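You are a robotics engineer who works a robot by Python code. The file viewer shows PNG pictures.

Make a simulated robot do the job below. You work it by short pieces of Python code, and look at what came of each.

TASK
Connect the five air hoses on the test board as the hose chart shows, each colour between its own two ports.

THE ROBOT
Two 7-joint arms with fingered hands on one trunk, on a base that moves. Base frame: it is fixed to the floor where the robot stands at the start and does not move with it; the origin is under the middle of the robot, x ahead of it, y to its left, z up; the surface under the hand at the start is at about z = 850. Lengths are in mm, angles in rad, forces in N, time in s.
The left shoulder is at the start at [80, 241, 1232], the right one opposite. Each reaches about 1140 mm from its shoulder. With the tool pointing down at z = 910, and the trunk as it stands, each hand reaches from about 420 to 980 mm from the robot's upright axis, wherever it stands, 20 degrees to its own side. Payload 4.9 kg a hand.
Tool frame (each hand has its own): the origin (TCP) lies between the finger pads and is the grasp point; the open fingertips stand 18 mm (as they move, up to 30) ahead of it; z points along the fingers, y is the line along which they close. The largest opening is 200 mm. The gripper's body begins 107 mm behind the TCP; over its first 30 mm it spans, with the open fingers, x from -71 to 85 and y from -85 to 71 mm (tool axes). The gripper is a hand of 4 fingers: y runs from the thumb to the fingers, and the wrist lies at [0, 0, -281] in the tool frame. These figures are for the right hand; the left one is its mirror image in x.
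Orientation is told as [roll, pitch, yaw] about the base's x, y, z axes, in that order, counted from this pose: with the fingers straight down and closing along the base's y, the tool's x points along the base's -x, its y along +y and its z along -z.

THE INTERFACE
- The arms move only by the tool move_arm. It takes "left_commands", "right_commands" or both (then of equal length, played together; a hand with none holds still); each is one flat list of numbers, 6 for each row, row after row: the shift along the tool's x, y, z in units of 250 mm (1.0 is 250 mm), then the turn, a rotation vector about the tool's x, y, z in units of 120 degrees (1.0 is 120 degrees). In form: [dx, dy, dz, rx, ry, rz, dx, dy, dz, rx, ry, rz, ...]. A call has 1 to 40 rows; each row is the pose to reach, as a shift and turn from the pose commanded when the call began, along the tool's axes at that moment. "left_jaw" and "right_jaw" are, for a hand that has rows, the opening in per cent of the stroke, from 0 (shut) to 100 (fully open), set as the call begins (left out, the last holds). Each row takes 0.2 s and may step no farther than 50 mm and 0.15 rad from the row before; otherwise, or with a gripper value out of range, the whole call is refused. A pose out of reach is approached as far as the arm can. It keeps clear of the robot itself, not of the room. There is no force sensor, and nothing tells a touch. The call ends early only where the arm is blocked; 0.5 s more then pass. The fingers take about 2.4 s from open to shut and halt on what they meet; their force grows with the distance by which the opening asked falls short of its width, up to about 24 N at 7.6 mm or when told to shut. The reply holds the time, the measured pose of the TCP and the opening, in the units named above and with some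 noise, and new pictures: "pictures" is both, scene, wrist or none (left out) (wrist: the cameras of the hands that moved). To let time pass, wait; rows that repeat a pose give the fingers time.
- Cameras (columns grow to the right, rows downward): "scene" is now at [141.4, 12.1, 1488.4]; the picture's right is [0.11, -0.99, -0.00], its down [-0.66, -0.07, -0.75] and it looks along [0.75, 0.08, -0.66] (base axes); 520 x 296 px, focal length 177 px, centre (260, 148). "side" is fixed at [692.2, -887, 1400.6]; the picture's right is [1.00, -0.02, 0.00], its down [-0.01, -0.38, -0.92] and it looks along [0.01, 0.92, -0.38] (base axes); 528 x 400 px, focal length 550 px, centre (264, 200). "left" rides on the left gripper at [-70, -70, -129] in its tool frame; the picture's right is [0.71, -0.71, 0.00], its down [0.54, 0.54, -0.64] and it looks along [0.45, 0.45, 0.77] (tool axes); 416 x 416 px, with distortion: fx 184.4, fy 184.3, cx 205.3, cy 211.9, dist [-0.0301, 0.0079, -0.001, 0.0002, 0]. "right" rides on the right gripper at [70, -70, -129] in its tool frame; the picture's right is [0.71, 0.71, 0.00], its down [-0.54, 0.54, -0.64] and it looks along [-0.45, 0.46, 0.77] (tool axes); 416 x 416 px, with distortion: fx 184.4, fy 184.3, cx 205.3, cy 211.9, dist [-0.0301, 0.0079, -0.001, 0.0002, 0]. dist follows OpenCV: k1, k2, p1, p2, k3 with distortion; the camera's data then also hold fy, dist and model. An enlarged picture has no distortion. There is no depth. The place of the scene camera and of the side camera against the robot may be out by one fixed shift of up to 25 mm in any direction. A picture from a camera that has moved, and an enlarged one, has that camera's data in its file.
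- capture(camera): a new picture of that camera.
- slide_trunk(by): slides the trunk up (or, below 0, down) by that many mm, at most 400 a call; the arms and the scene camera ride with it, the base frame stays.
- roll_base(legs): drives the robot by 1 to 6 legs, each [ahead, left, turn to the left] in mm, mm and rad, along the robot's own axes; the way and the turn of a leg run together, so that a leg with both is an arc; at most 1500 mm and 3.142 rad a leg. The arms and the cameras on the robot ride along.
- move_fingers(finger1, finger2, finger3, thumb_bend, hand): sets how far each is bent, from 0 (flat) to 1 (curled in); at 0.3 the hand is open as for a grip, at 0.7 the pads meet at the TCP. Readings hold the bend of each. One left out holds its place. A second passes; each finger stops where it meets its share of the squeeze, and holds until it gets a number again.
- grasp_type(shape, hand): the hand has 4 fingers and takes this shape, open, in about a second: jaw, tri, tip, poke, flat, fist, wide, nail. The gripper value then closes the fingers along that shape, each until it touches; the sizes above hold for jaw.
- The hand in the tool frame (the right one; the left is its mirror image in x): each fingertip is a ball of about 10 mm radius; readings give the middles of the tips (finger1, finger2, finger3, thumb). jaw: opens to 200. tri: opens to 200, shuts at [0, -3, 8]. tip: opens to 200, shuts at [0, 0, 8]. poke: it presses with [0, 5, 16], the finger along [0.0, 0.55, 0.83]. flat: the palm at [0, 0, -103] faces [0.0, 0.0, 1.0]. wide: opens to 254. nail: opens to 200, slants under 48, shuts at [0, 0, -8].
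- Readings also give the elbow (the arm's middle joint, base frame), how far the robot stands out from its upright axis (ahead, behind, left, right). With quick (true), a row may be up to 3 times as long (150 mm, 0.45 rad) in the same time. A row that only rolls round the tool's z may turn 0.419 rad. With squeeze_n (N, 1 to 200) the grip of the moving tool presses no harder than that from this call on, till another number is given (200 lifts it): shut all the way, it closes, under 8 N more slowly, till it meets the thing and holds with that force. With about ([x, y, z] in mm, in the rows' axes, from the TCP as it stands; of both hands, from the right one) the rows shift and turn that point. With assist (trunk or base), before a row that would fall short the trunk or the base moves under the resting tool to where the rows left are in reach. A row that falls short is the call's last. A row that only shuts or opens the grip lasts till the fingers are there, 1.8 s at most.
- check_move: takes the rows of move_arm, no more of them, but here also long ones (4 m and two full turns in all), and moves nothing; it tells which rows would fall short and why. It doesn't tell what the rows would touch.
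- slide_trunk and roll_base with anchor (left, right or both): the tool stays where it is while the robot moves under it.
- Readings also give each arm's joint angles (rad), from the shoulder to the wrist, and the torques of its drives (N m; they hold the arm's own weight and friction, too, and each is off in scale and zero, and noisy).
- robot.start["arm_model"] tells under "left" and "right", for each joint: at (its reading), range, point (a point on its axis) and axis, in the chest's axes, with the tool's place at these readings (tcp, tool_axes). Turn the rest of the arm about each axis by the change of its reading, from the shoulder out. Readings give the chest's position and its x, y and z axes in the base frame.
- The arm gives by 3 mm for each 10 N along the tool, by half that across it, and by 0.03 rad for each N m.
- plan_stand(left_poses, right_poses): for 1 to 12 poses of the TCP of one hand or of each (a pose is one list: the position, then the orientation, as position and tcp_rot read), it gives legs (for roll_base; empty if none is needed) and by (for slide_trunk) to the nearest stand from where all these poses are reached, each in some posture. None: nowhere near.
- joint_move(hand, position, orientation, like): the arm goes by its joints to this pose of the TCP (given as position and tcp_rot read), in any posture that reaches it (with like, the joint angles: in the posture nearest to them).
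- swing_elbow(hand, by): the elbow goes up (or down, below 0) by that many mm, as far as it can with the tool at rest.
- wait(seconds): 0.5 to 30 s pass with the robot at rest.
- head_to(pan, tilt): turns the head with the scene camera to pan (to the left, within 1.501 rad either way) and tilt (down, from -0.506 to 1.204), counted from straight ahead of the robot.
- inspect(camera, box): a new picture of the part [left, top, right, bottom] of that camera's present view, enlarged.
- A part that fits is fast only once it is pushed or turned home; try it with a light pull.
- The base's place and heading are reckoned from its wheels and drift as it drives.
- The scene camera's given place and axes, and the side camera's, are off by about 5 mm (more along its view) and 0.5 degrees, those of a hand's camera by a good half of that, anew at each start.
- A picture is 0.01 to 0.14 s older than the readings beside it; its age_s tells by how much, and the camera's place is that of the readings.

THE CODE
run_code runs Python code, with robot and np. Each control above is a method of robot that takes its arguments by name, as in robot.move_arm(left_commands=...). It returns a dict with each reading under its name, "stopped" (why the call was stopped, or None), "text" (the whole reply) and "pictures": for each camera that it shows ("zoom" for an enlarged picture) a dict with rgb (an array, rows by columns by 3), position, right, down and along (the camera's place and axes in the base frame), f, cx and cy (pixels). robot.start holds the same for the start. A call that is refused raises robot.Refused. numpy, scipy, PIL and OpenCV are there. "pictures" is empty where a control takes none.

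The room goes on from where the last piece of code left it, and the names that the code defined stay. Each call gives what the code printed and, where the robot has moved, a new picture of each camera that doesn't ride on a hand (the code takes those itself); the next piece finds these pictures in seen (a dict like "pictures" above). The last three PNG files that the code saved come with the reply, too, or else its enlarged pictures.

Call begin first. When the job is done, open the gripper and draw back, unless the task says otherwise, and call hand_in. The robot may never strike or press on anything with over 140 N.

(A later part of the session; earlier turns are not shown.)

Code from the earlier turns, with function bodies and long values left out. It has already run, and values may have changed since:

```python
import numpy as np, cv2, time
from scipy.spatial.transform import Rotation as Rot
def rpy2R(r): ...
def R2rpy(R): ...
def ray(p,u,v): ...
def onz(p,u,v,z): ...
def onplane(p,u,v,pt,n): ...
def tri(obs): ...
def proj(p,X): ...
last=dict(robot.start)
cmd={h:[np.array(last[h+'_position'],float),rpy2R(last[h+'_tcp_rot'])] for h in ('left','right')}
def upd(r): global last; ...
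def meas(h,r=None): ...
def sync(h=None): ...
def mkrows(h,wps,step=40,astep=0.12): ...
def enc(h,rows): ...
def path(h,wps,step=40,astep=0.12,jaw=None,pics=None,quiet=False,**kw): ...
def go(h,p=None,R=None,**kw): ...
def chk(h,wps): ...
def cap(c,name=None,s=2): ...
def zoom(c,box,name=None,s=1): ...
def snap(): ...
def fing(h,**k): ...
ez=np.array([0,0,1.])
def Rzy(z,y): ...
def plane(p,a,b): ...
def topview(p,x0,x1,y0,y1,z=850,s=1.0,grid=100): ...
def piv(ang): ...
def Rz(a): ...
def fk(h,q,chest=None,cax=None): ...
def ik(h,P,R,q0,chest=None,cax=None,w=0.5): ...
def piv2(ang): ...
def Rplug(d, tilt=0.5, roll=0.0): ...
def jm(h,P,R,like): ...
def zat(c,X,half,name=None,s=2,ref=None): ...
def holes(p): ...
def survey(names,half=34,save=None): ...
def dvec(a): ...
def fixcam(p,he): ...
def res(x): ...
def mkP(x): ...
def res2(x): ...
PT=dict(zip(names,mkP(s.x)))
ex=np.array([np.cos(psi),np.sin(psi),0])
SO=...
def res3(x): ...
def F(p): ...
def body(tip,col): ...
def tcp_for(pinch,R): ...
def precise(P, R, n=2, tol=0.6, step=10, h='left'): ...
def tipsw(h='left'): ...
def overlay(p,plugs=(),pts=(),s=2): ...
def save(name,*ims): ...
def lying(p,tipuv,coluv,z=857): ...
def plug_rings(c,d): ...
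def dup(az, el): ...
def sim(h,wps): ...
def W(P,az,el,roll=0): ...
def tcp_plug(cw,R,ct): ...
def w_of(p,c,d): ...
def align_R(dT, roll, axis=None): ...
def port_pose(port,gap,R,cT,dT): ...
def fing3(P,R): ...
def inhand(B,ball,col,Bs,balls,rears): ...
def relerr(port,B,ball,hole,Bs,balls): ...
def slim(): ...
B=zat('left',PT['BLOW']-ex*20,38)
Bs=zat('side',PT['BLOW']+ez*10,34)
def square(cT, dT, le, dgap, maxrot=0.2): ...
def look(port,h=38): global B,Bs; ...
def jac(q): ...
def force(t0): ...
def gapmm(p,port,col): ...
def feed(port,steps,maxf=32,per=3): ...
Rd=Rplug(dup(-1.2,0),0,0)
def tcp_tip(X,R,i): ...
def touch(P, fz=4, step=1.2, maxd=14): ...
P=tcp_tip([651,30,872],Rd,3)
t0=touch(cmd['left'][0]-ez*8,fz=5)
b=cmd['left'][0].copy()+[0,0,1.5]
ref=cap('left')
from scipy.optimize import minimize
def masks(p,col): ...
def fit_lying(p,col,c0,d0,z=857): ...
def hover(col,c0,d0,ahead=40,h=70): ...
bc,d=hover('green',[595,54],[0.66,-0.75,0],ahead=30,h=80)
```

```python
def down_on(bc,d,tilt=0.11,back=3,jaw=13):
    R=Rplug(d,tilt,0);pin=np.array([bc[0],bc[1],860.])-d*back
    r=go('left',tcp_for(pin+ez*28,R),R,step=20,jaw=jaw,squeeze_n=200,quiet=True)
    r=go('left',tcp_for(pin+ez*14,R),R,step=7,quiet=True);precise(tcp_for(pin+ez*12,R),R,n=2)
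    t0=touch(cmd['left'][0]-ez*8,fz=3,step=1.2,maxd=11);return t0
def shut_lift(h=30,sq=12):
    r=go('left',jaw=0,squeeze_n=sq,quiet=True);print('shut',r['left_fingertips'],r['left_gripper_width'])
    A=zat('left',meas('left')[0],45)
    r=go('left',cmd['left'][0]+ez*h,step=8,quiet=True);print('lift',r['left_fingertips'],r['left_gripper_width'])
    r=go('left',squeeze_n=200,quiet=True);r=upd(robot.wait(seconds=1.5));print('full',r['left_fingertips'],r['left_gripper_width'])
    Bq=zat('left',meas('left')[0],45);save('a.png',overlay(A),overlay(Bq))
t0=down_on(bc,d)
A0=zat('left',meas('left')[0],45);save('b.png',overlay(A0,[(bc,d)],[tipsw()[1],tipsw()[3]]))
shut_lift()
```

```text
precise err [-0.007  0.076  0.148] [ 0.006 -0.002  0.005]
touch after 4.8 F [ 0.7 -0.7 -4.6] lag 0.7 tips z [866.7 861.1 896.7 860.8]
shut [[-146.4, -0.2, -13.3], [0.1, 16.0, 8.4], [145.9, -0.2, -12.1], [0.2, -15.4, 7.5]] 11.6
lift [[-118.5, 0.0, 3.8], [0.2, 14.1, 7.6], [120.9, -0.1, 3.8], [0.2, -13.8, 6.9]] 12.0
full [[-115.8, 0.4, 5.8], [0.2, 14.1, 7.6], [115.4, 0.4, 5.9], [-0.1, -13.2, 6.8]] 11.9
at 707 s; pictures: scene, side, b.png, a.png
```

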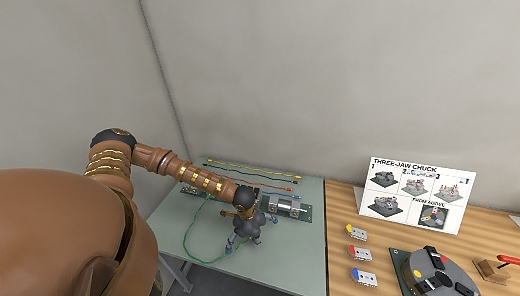

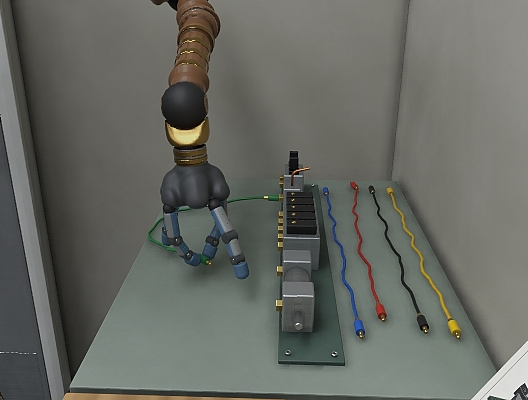

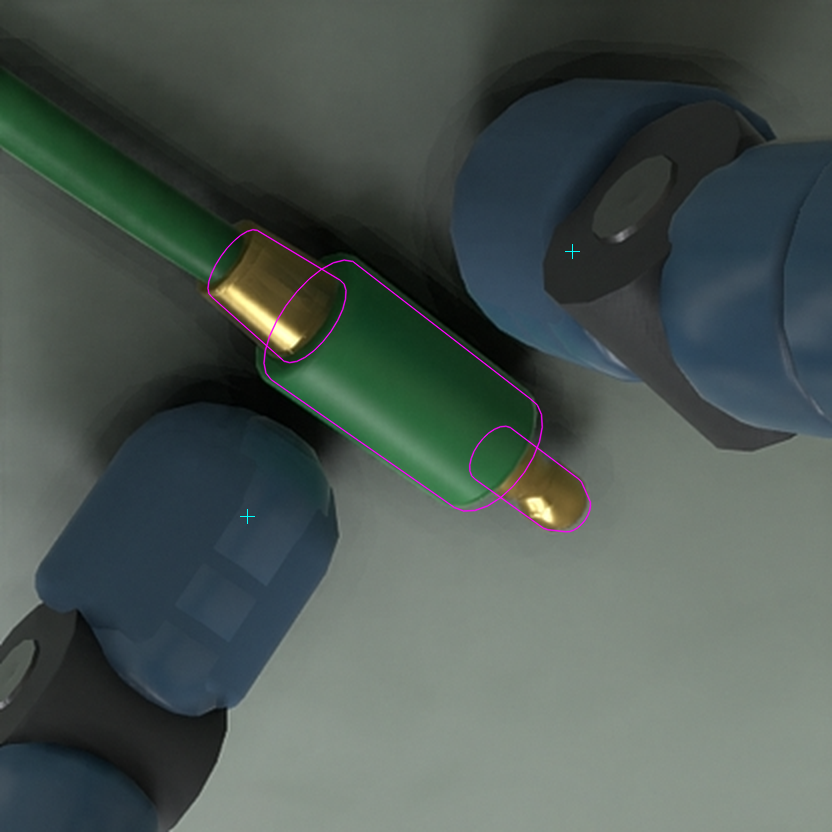

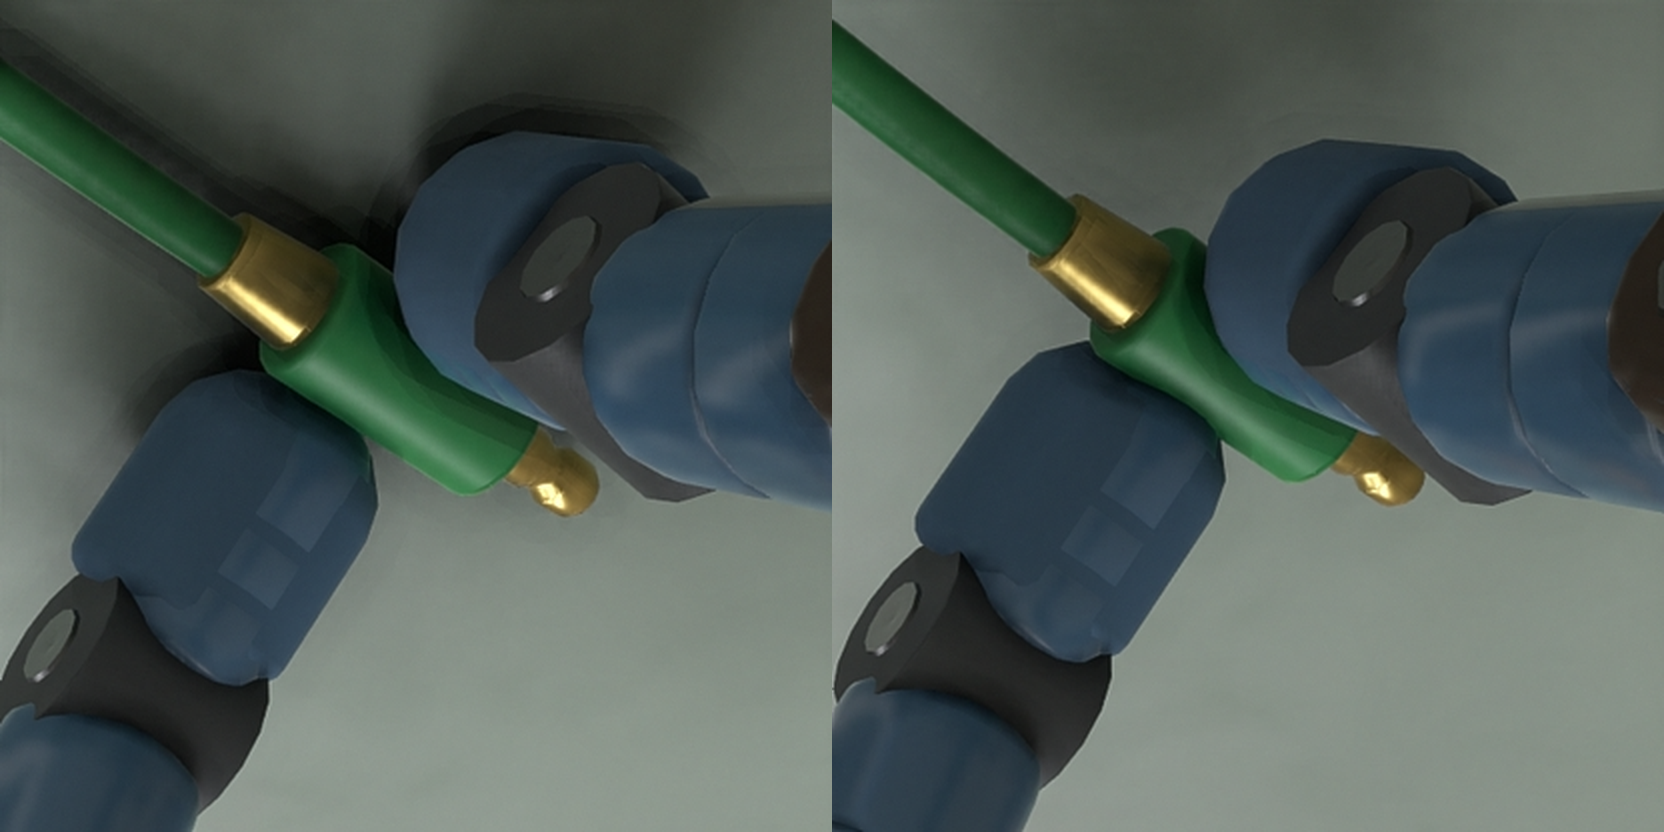

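```python
def stage(port,roll,via=(),h=70,tilt=0.11):
    global B,Bs
    r=fing('left',finger1=0.0,finger3=0.0)
    R=Rplug(ex,tilt,roll);c0=np.array([3,0,11.]);up=Rot.from_rotvec(-ex*roll).as_matrix()@ez
    P=PT[port]-ex*(26.8+7)-R@c0
    wp=list(via)+[(P-ex*90+ez*(h+10),R),(P+up*h,R)]
    if not sim('left',wp+[(P,R),(P+ex*33,R)]): return
    r=path('left',wp,step=15,astep=0.08);r=upd(robot.wait(seconds=0.5));print(r['left_fingertips'],r['left_joint angles'],r['left_elbow'])
    X=meas('left')[0]+meas('left')[1]@c0
    B=zat('left',X,38);Bs=zat('side',X,34);save('a.png',overlay(B),overlay(Bs))
stage('V4',0.0,via=[(cmd['left'][0]+ez*60,None)])
```

```text
{'finger1': 0.0, 'finger3': 0.0} [[-139.9, 0.0, -9.7], [0.2, 14.1, 7.6], [138.2, 0.8, -7.4], [-0.1, -13.2, 6.8]] [0.0, 0.69, 0.11, 0.68] 126.6
left at [701.6 124.1 972.4] rpy [-0.005  0.114  3.077] err [ 0.568 -1.584 -1.292] 0.007 w 126.6 t 713.0
[[-139.9, 0.0, -9.7], [0.1, 12.4, 7.4], [138.2, 0.8, -7.4], [-0.1, -13.2, 6.8]] [1.283, 1.538, -1.969, 2.187, 1.19, -1.232, -0.349] [506.0, 487.9, 1385.8]
at 714 s; pictures: scene, side, a.png
```

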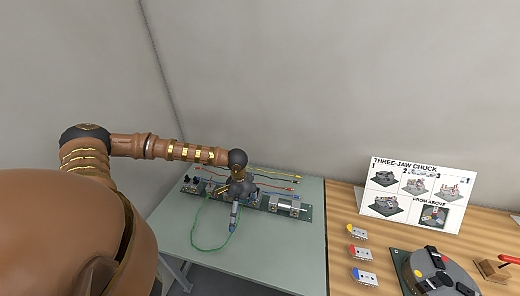

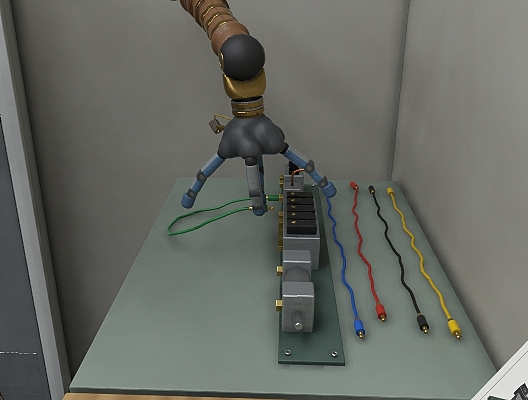

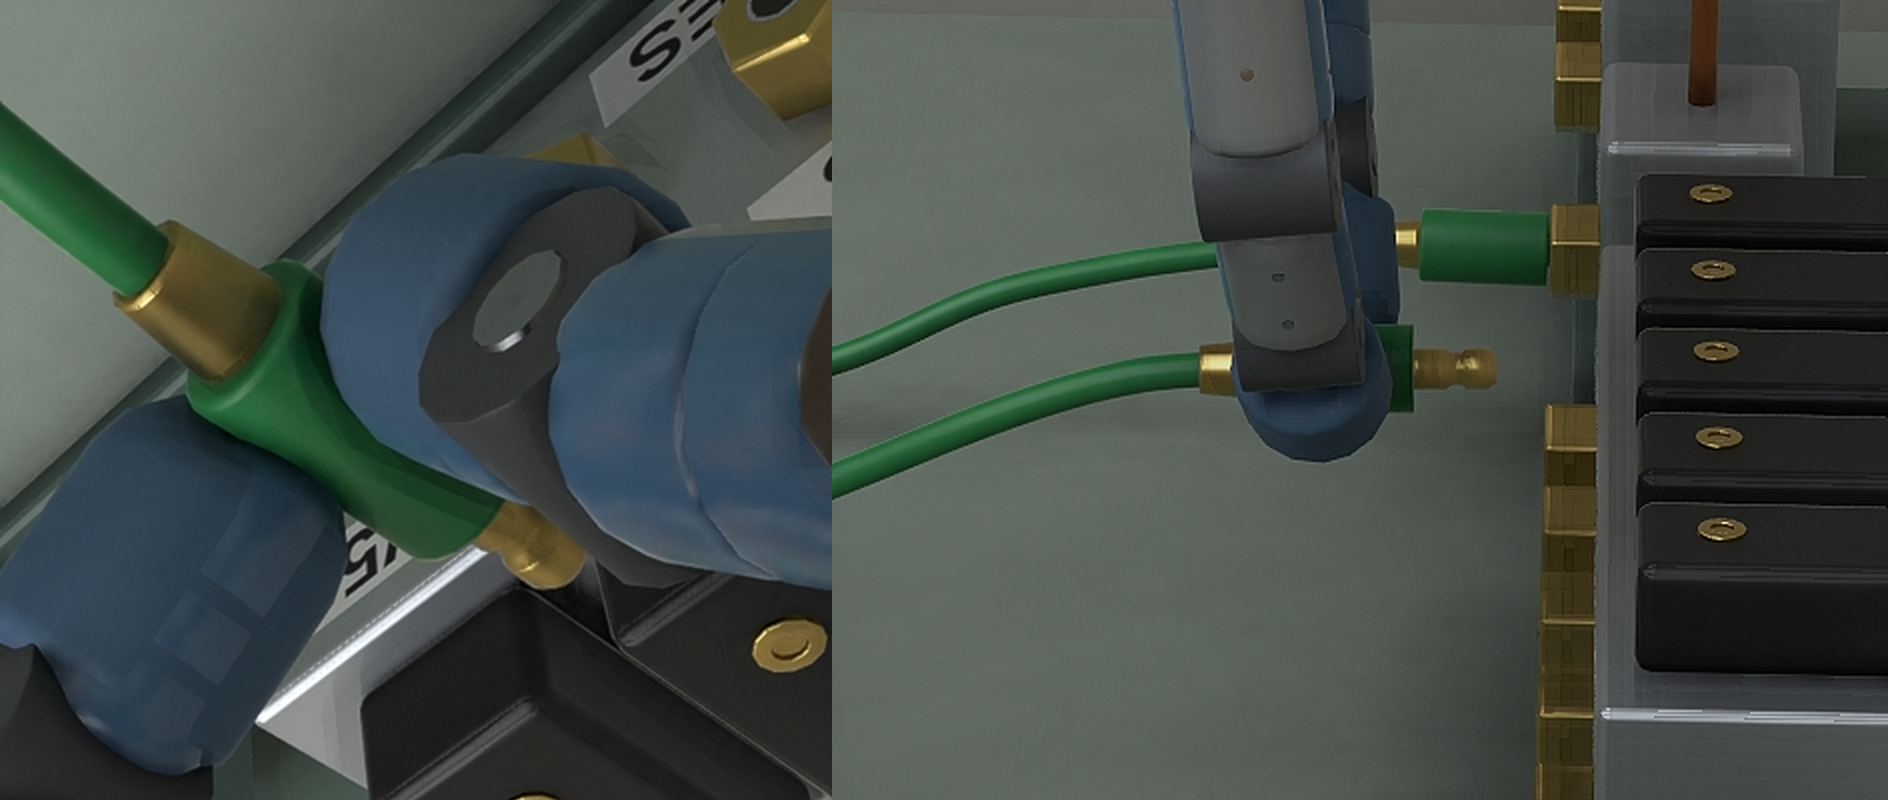

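```python
cT,dT=inhand(B,(550,555),(143,265),Bs,(646,369),(368,369))
Ri=align_R(dT,0);Pp=port_pose('V4',6,Ri,cT,dT);print(Pp,Ri,meas('left'))
print(fing3(Pp,Ri))
pm,Rm=B['tool']
save('a.png',overlay(B,[(pm+Rm@cT,Rm@dT)]),overlay(Bs,[(pm+Rm@cT,Rm@dT)]))
cap('side','b.png');cap('scene','c.png');print(last['left_fingertips'])
```

```text
in hand c [ 1.68   0.48  13.914] d [ 0.995 -0.012  0.103] miss [0.1, 0.1] world d (board) [1.    0.008 0.011] plane angle 85.0
[703.153 126.057 906.756] [[ 0.992 -0.072  0.103]
 [-0.072 -0.997 -0.006]
 [ 0.103 -0.001 -0.995]] (array([701.7, 124.1, 972.2]), array([[ 0.991, -0.064,  0.114],
       [-0.064, -0.998, -0.002],
       [ 0.114, -0.005, -0.993]]))
[[ 748.457  122.636 1011.979]
 [ 796.005  119.225  978.7  ]
 [ 839.444  115.332  928.311]]
[[-139.9, 0.0, -9.7], [0.1, 12.4, 7.4], [138.2, 0.8, -7.4], [-0.1, -13.2, 6.8]]
at 714 s; pictures: a.png, b.png, c.png
```

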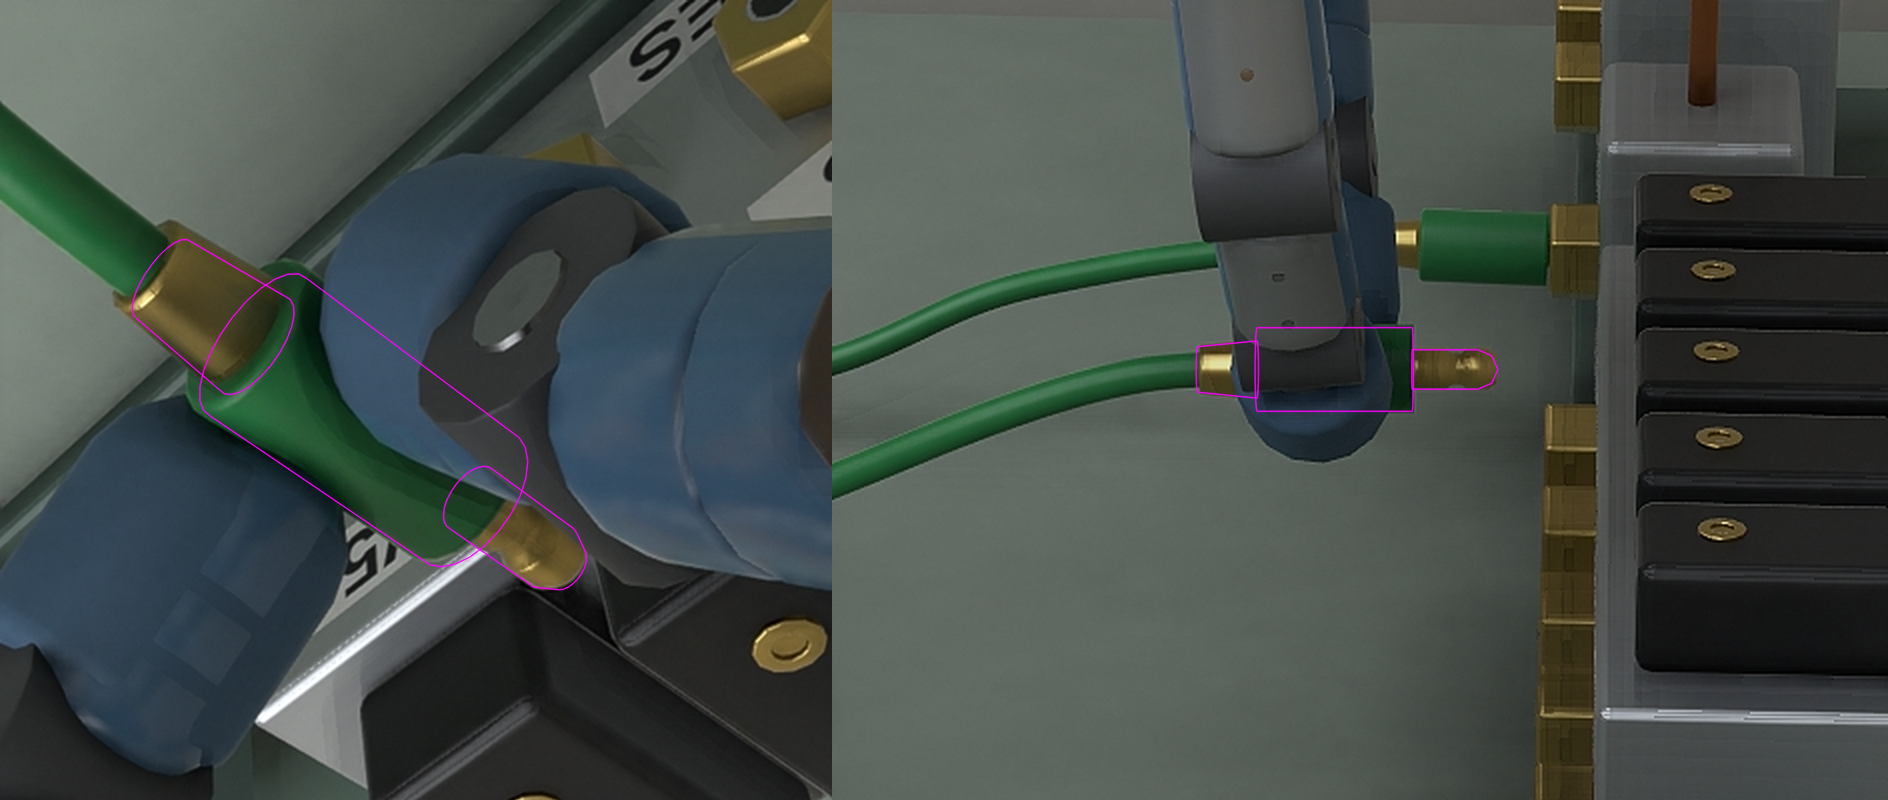

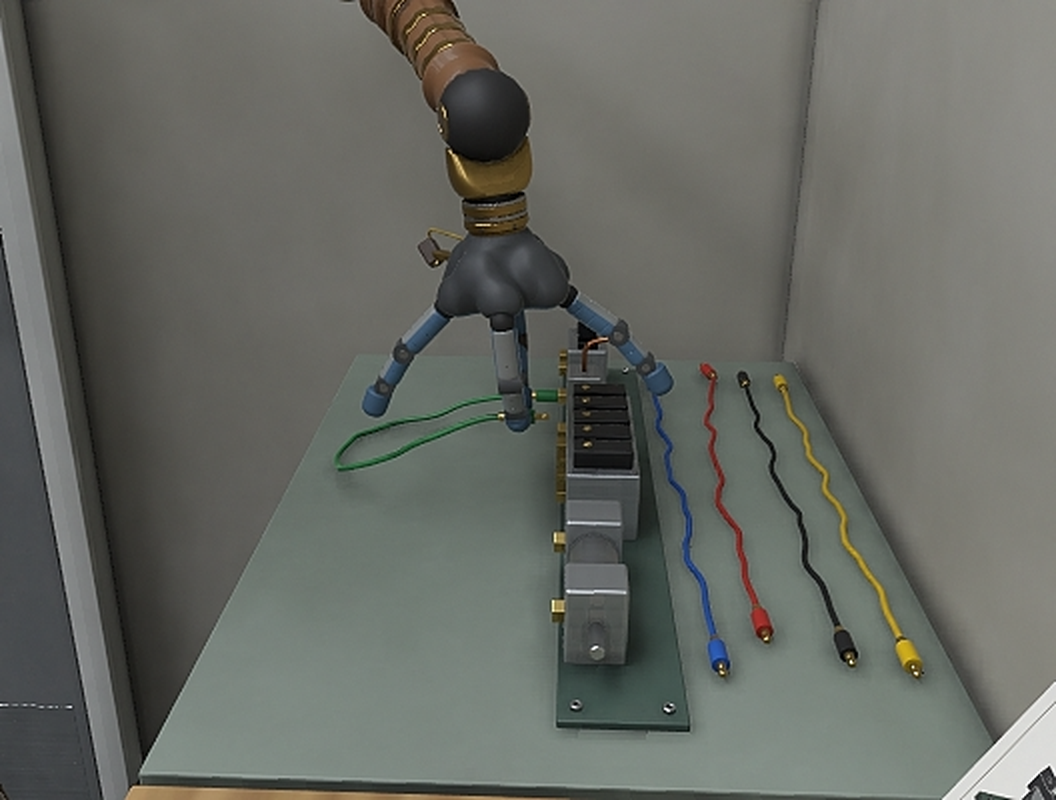

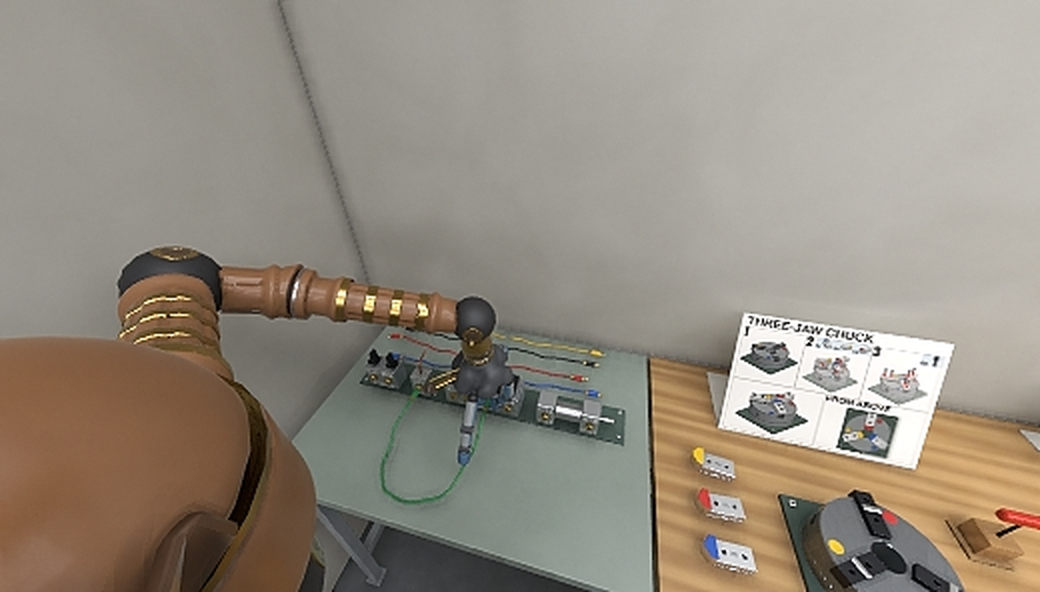

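```python
Pp=port_pose('V4',5,Ri,cT,dT)
r=path('left',[(Pp+ez*50,Ri),(Pp+ez*20,Ri)],step=10,astep=0.05);r=upd(robot.wait(seconds=0.5))
t0=np.array(last['left_joint torques'])
ims=[]
for hh in (20,12,6):
    r=go('left',Pp+ez*hh,Ri,step=4,quiet=True);r=upd(robot.wait(seconds=0.5))
    print(hh,meas('left')[0]-cmd['left'][0],np.round(force(t0),1),r['left_fingertips'])
z=zat('side',PT['V4']+ex*35+ez*30,55);B=zat('left',PT['V4']-ex*20,38)
save('a.png',overlay(B,[],[PT['V4']]),overlay(z,[],[PT['V4'],PT['V4']+ex*72.5+ez*52]))
```

```text
left at [704.5 124.8 924. ] rpy [-0.007  0.102  3.068] err [ 0.348 -1.197 -2.756] 0.006 w 126.6 t 715.0
20 [ 0.348 -1.297 -2.456] [ 0.1 -0.1 -0.8] [[-139.9, 0.0, -9.7], [0.1, 12.4, 7.4], [138.2, 0.8, -7.4], [-0.1, -13.2, 6.8]]
12 [ 0.148 -0.797 -1.856] [-0.2 -0.1 -0.3] [[-139.9, 0.0, -9.7], [0.1, 12.4, 7.4], [138.2, 0.8, -7.4], [-0.1, -13.2, 6.8]]
6 [ 1.648 -0.897 -1.156] [ 0.1 -0.1 -1. ] [[-139.9, 0.0, -9.7], [0.1, 12.4, 7.4], [138.2, 0.8, -7.4], [-0.1, -13.2, 6.8]]
at 720 s; pictures: scene, side, a.png
```

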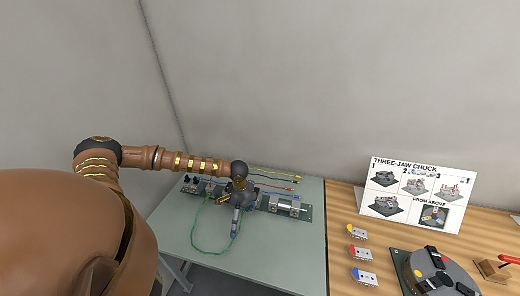

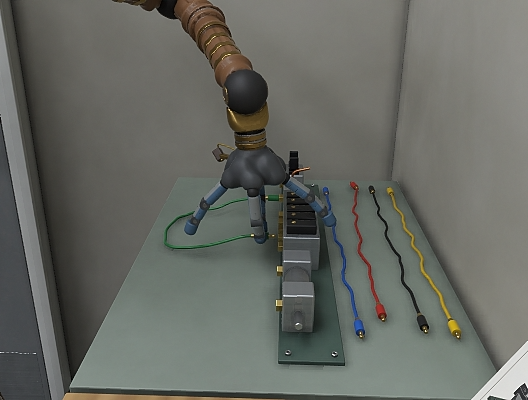

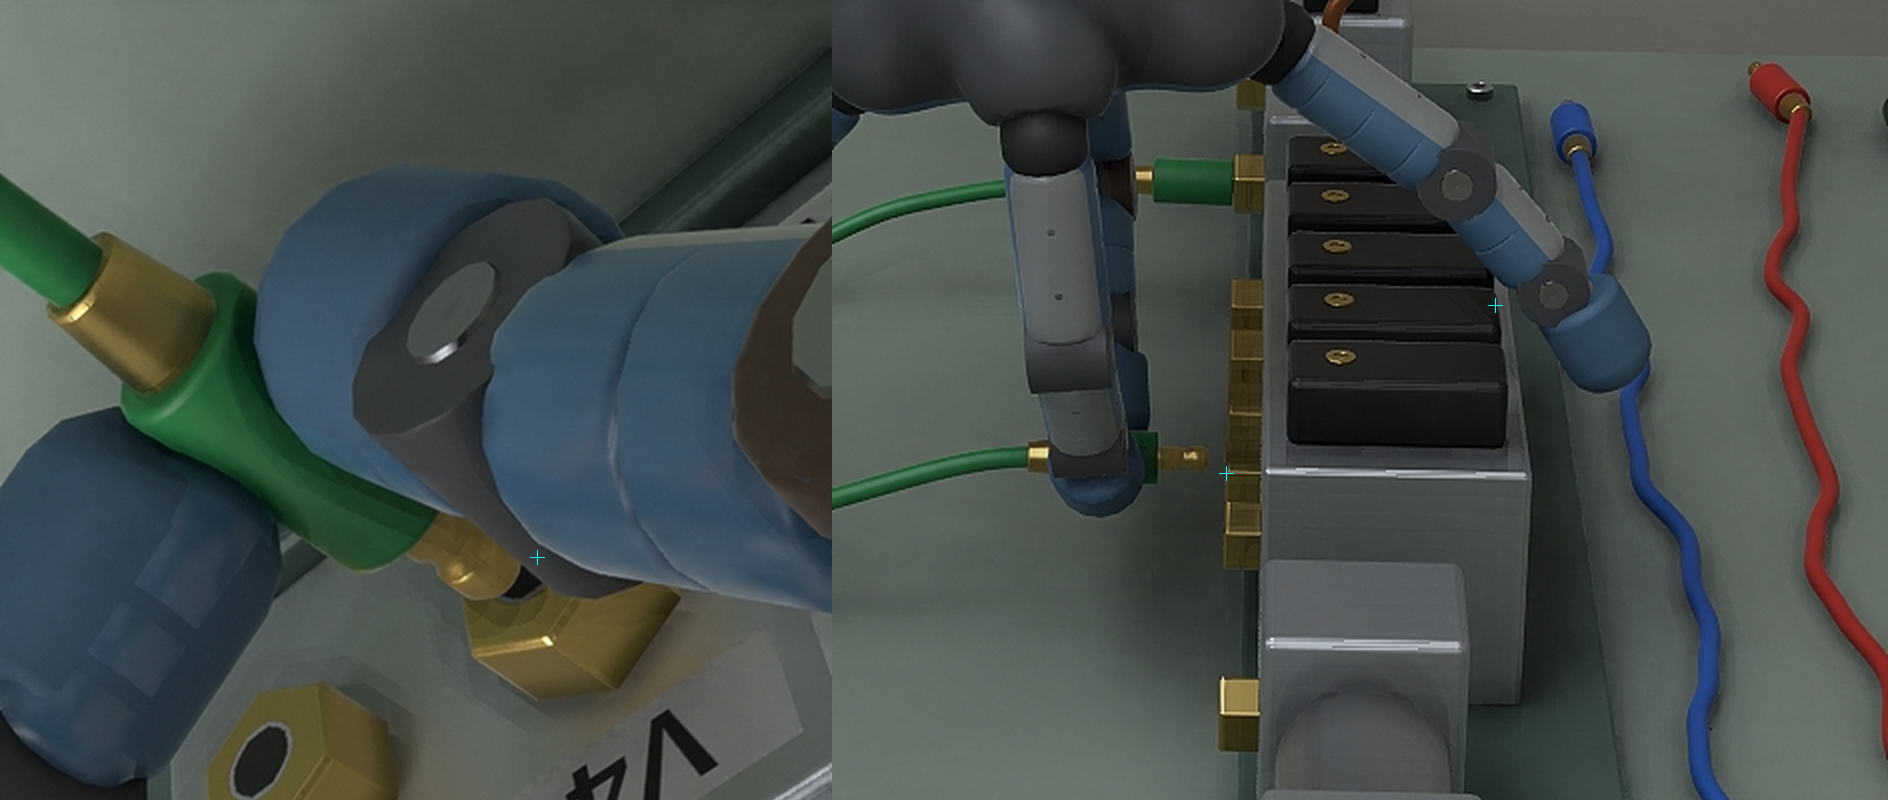

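```python
Pp=port_pose('V4',4,Ri,cT,dT)
r=go('left',Pp+ez*2+[-0.5,0.8,0],Ri,step=3,quiet=True);r=upd(robot.wait(seconds=0.5));precise(Pp,Ri,n=2)
print(np.round(force(t0),1),last['left_fingertips'])
look('V4');print([(o[0],o[2],o[3]) for o in SO])
```

```text
precise err [ 0.75  -0.637  1.244] [ 0.006  0.    -0.   ]
[ 0.  -0.1 -0.4] [[-139.9, 0.0, -9.7], [0.1, 12.4, 7.4], [138.2, 0.8, -7.4], [-0.1, -13.2, 6.8]]
[('IN', 540, 524.5), ('OUT', 552, 121), ('BLOW', 507, 603.5), ('CLOSE', 512, 438.5), ('OPEN', 513.5, 368), ('V5', 514.5, 430), ('V4', 517.5, 330), ('V3', 520.5, 236.5), ('V2', 523, 149), ('V1', 525.5, 65.5)]
at 723 s; pictures: scene, side, a.png
```

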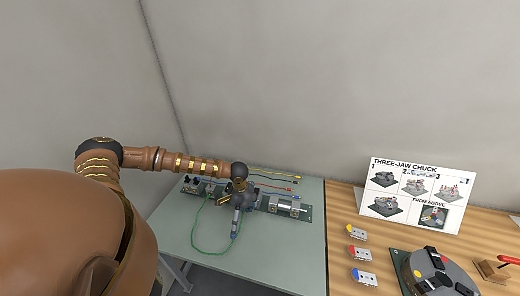

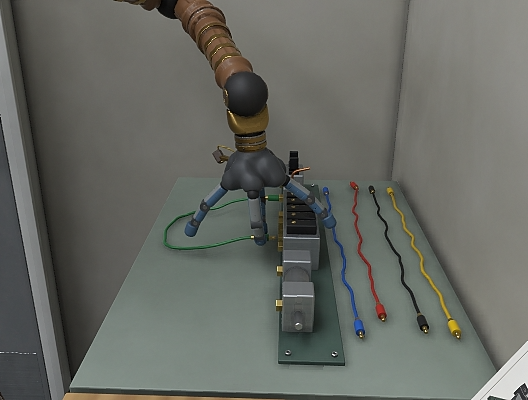

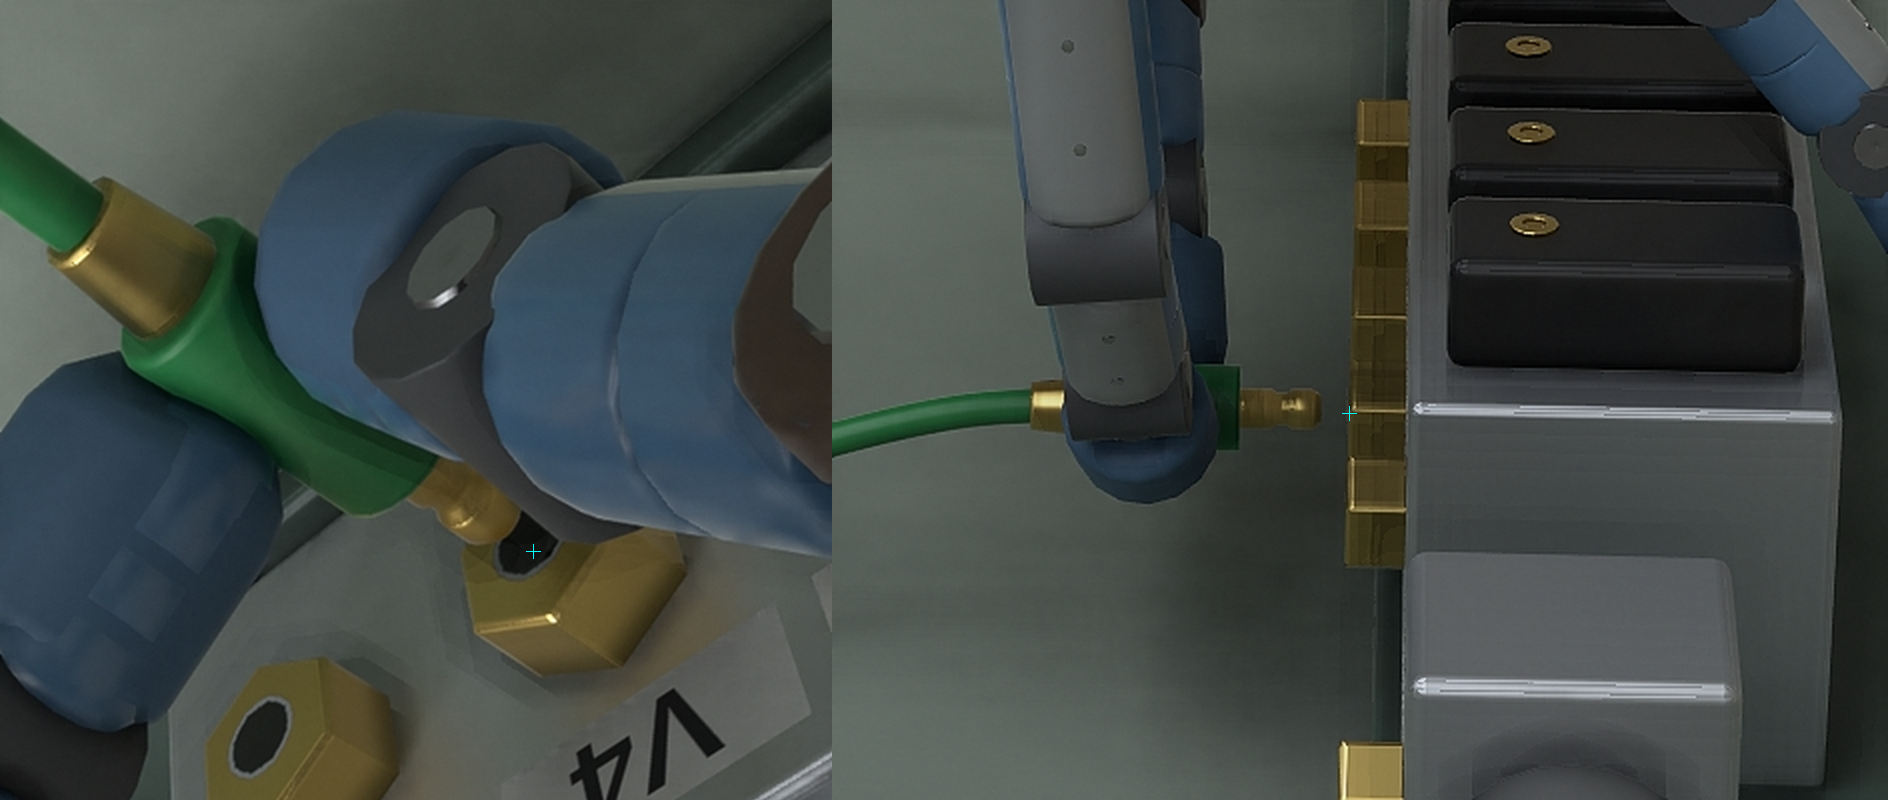

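```python
le,gap=relerr('V4',B,(484,510),(528,543),Bs,(1301-832,409))
square(cT,dT,le,gap-1.2)
look('V4')
```

```text
hole [738.64  123.645 892.82 ] [0.5, 0.5] ball [730.912 124.613 893.459] [0.2, 0.2] ball-hole lateral (y,z) [0.45  0.549] gap 4.5
turn 0.001
at 724 s; pictures: scene, side, a.png
```

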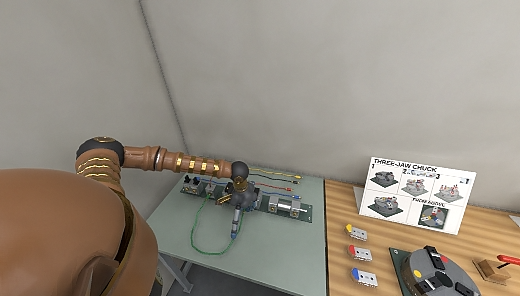

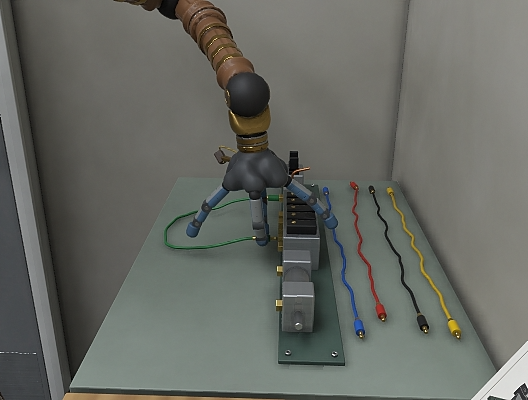

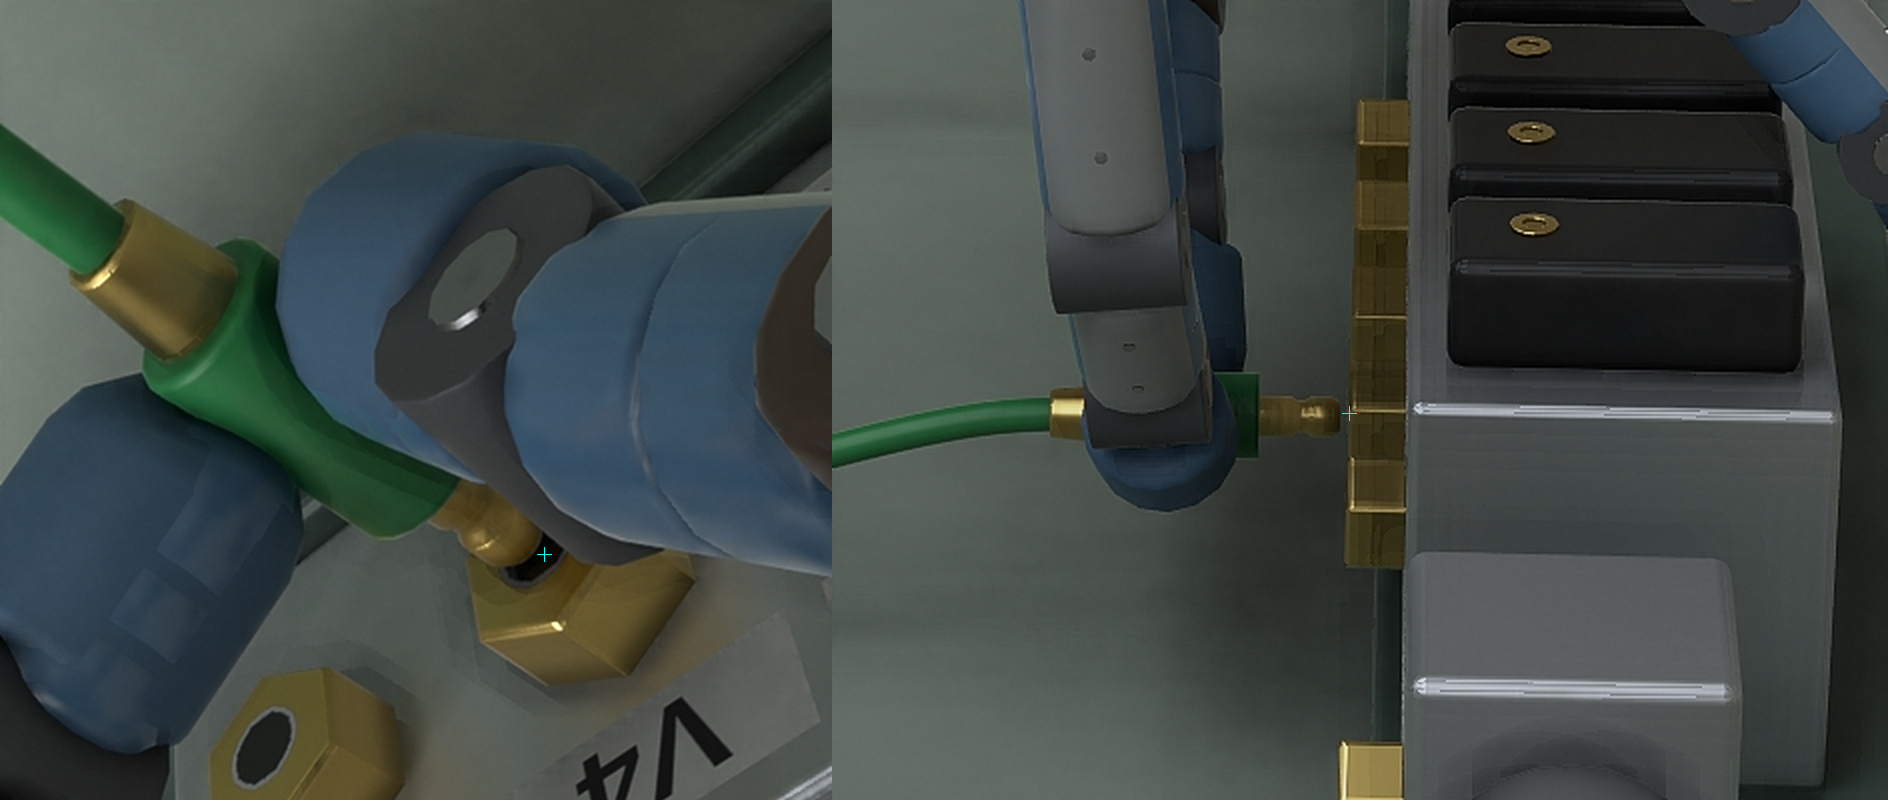

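```python
feed('V4',[3,6,9,12,14,16,18,20,22])
```

```text
3 moved [3.6 2.1 2.2] F [-0.  -0.1 -0.4] [0.1, 12.4, 7.4] [-0.1, -13.2, 6.8]
6 moved [5.  2.8 1.5] F [ 3.4 -1.2 -0.9] [0.1, 12.4, 7.4] [-0.1, -13.2, 6.8]
9 moved [7.2 2.4 2. ] F [ 6.  -2.1 -0.7] [-0.5, 12.3, 7.7] [-0.1, -13.2, 6.8]
12 moved [10.8  2.1  1.6] F [ 7.3 -1.9 -1.1] [-0.5, 12.3, 7.7] [-0.1, -13.2, 6.8]
14 moved [9.9 1.3 1.2] F [ 9.1 -2.4 -1.1] [-0.5, 12.3, 7.7] [-0.1, -13.2, 6.8]
16 moved [12.9  3.4  2. ] F [11.7 -3.7 -1.4] [-0.5, 12.3, 7.7] [-0.1, -13.2, 6.8]
18 moved [13.9  2.5  1.6] F [14.  -3.9 -1.4] [-1.7, 13.2, 7.3] [-0.1, -13.2, 6.8]
20 moved [15.5  3.4  3.4] F [15.3 -4.4 -2.1] [-3.8, 12.7, 7.4] [0.1, -12.0, 7.3]
22 moved [18.9  3.5  2.1] F [12.2 -4.2 -2.2] [-3.6, 13.2, 5.6] [0.2, -13.2, 6.9]
at 735 s; pictures: scene, side, b.png, a.png
```

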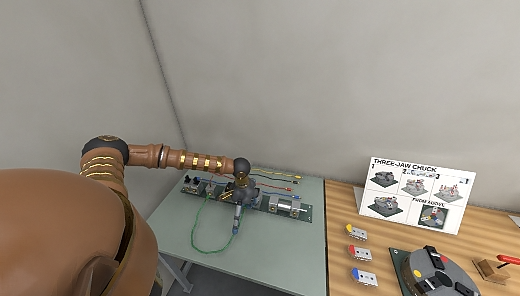

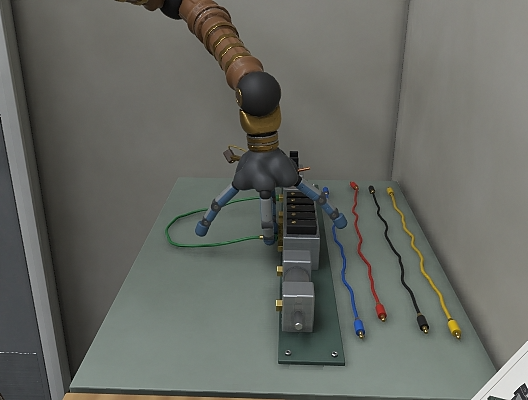

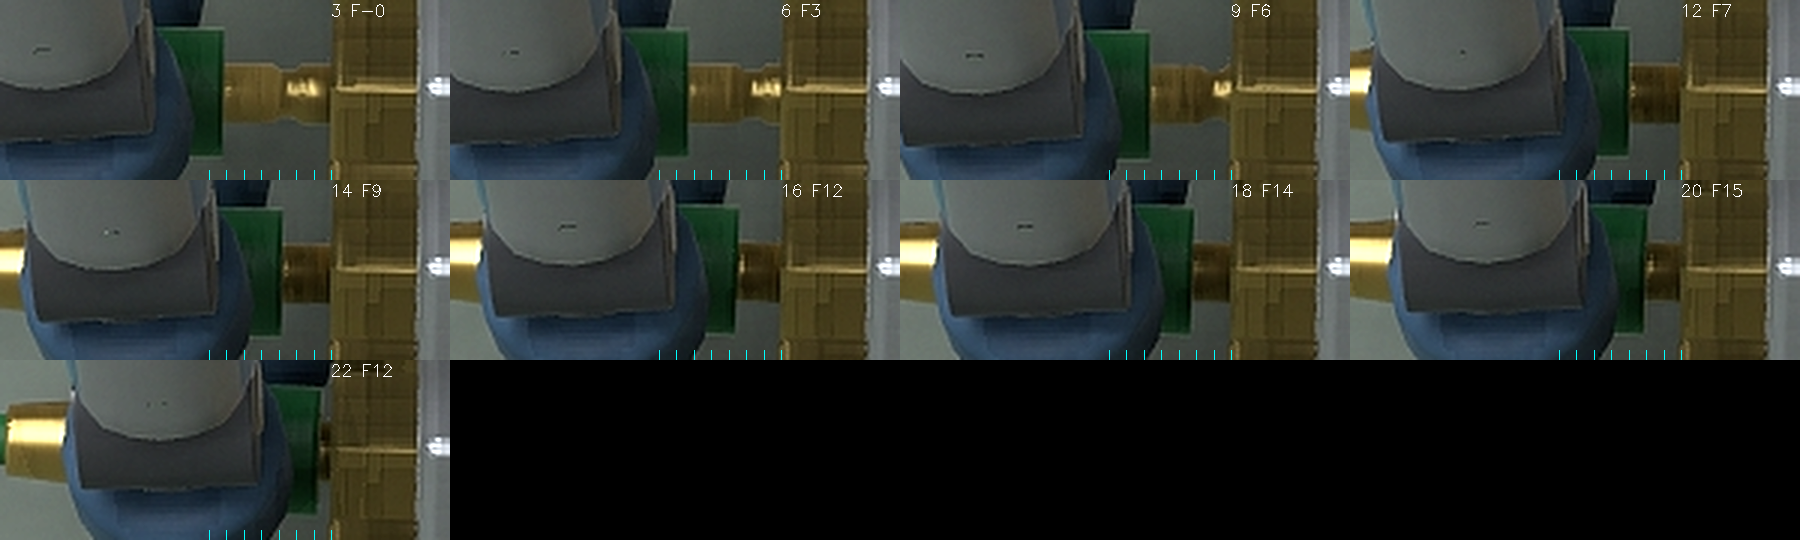

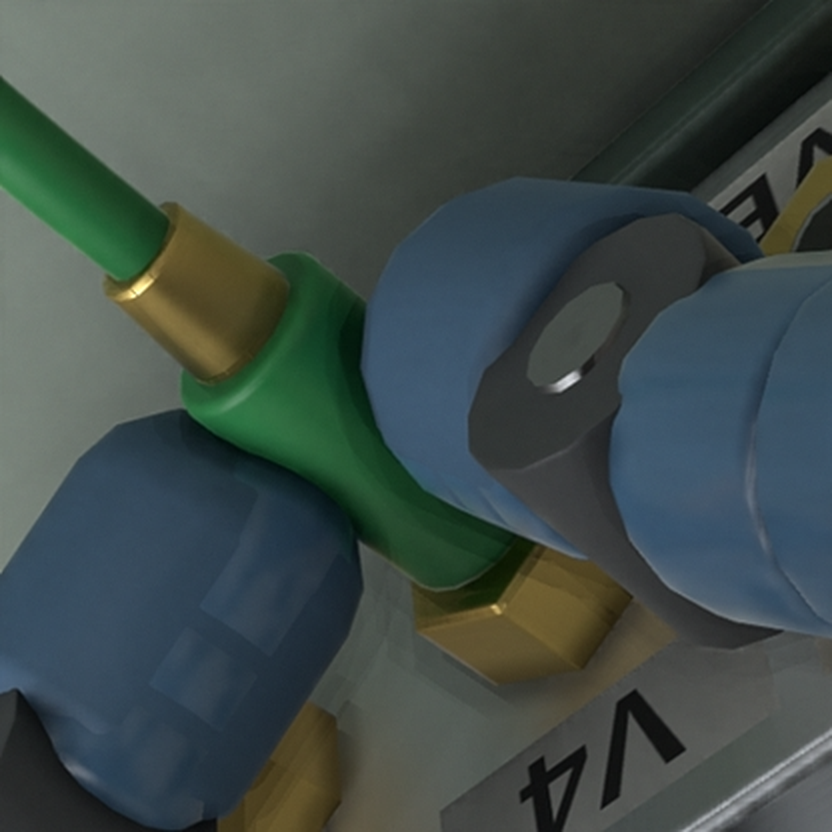

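```python
feed('V4',[1.5,3,4.5],maxf=8)
```

```text
1.5 moved [ 1.7 -0.5  0.6] F [ 0.3  0.3 -0.4] [-3.1, 11.3, 5.5] [0.2, -13.2, 6.9]
3 moved [ 1.8 -1.4 -0.2] F [ 1.6  0.6 -1.5] [-4.8, 12.2, 6.0] [0.2, -11.9, 6.8]
4.5 moved [ 4.  -1.4  2.5] F [ 0.9  1.5 -3.6] [-4.5, 9.3, 4.6] [-0.1, -12.2, 5.8]
at 738 s; pictures: scene, side, b.png, a.png
```

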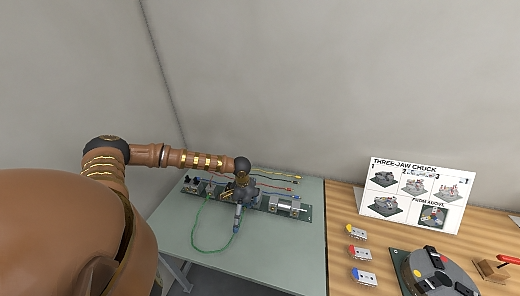

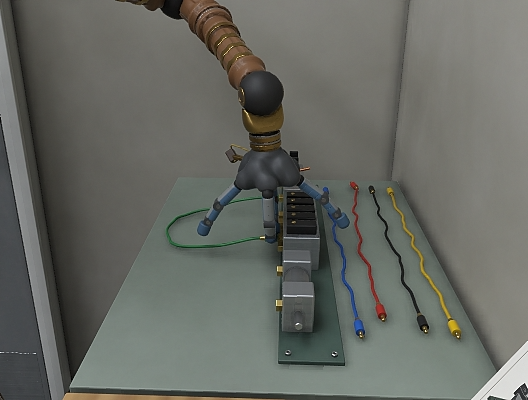

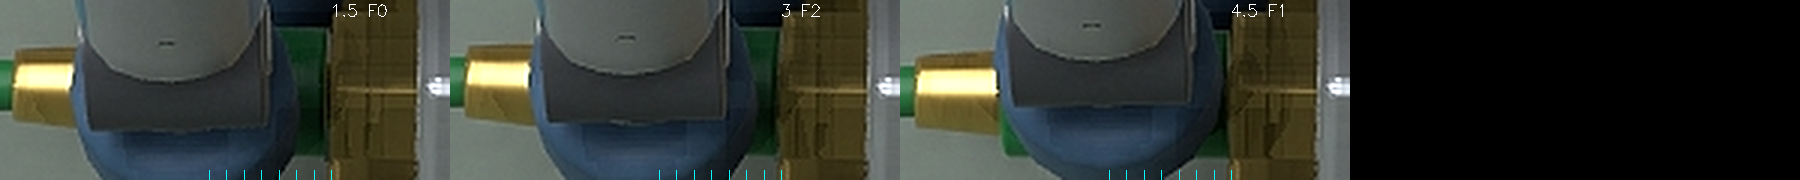

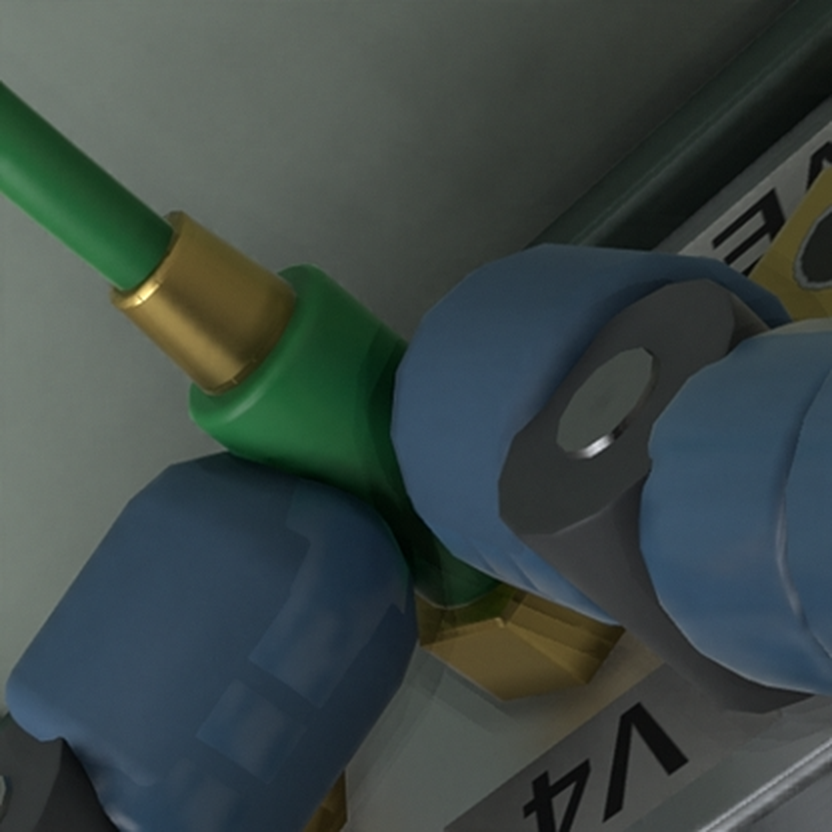

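```python
r=go('left',cmd['left'][0]-ex*5,step=3,quiet=True)
r=go('left',jaw=13,quiet=True);r=upd(robot.wait(seconds=0.5));print(r['left_fingertips'])
r=go('left',cmd['left'][0]+ez*25-ex*5,step=8,quiet=True);r=upd(robot.wait(seconds=0.5))
look('V4');print(meas('left'))
```

```text
[[-145.5, -0.7, -13.0], [0.2, 22.7, 7.6], [145.5, -0.1, -12.7], [-0.4, -22.3, 7.7]]
(array([724.1, 121.6, 931.7]), array([[ 0.992, -0.071,  0.104],
       [-0.071, -0.997, -0.002],
       [ 0.104, -0.005, -0.995]]))
at 743 s; pictures: scene, side, a.png
```

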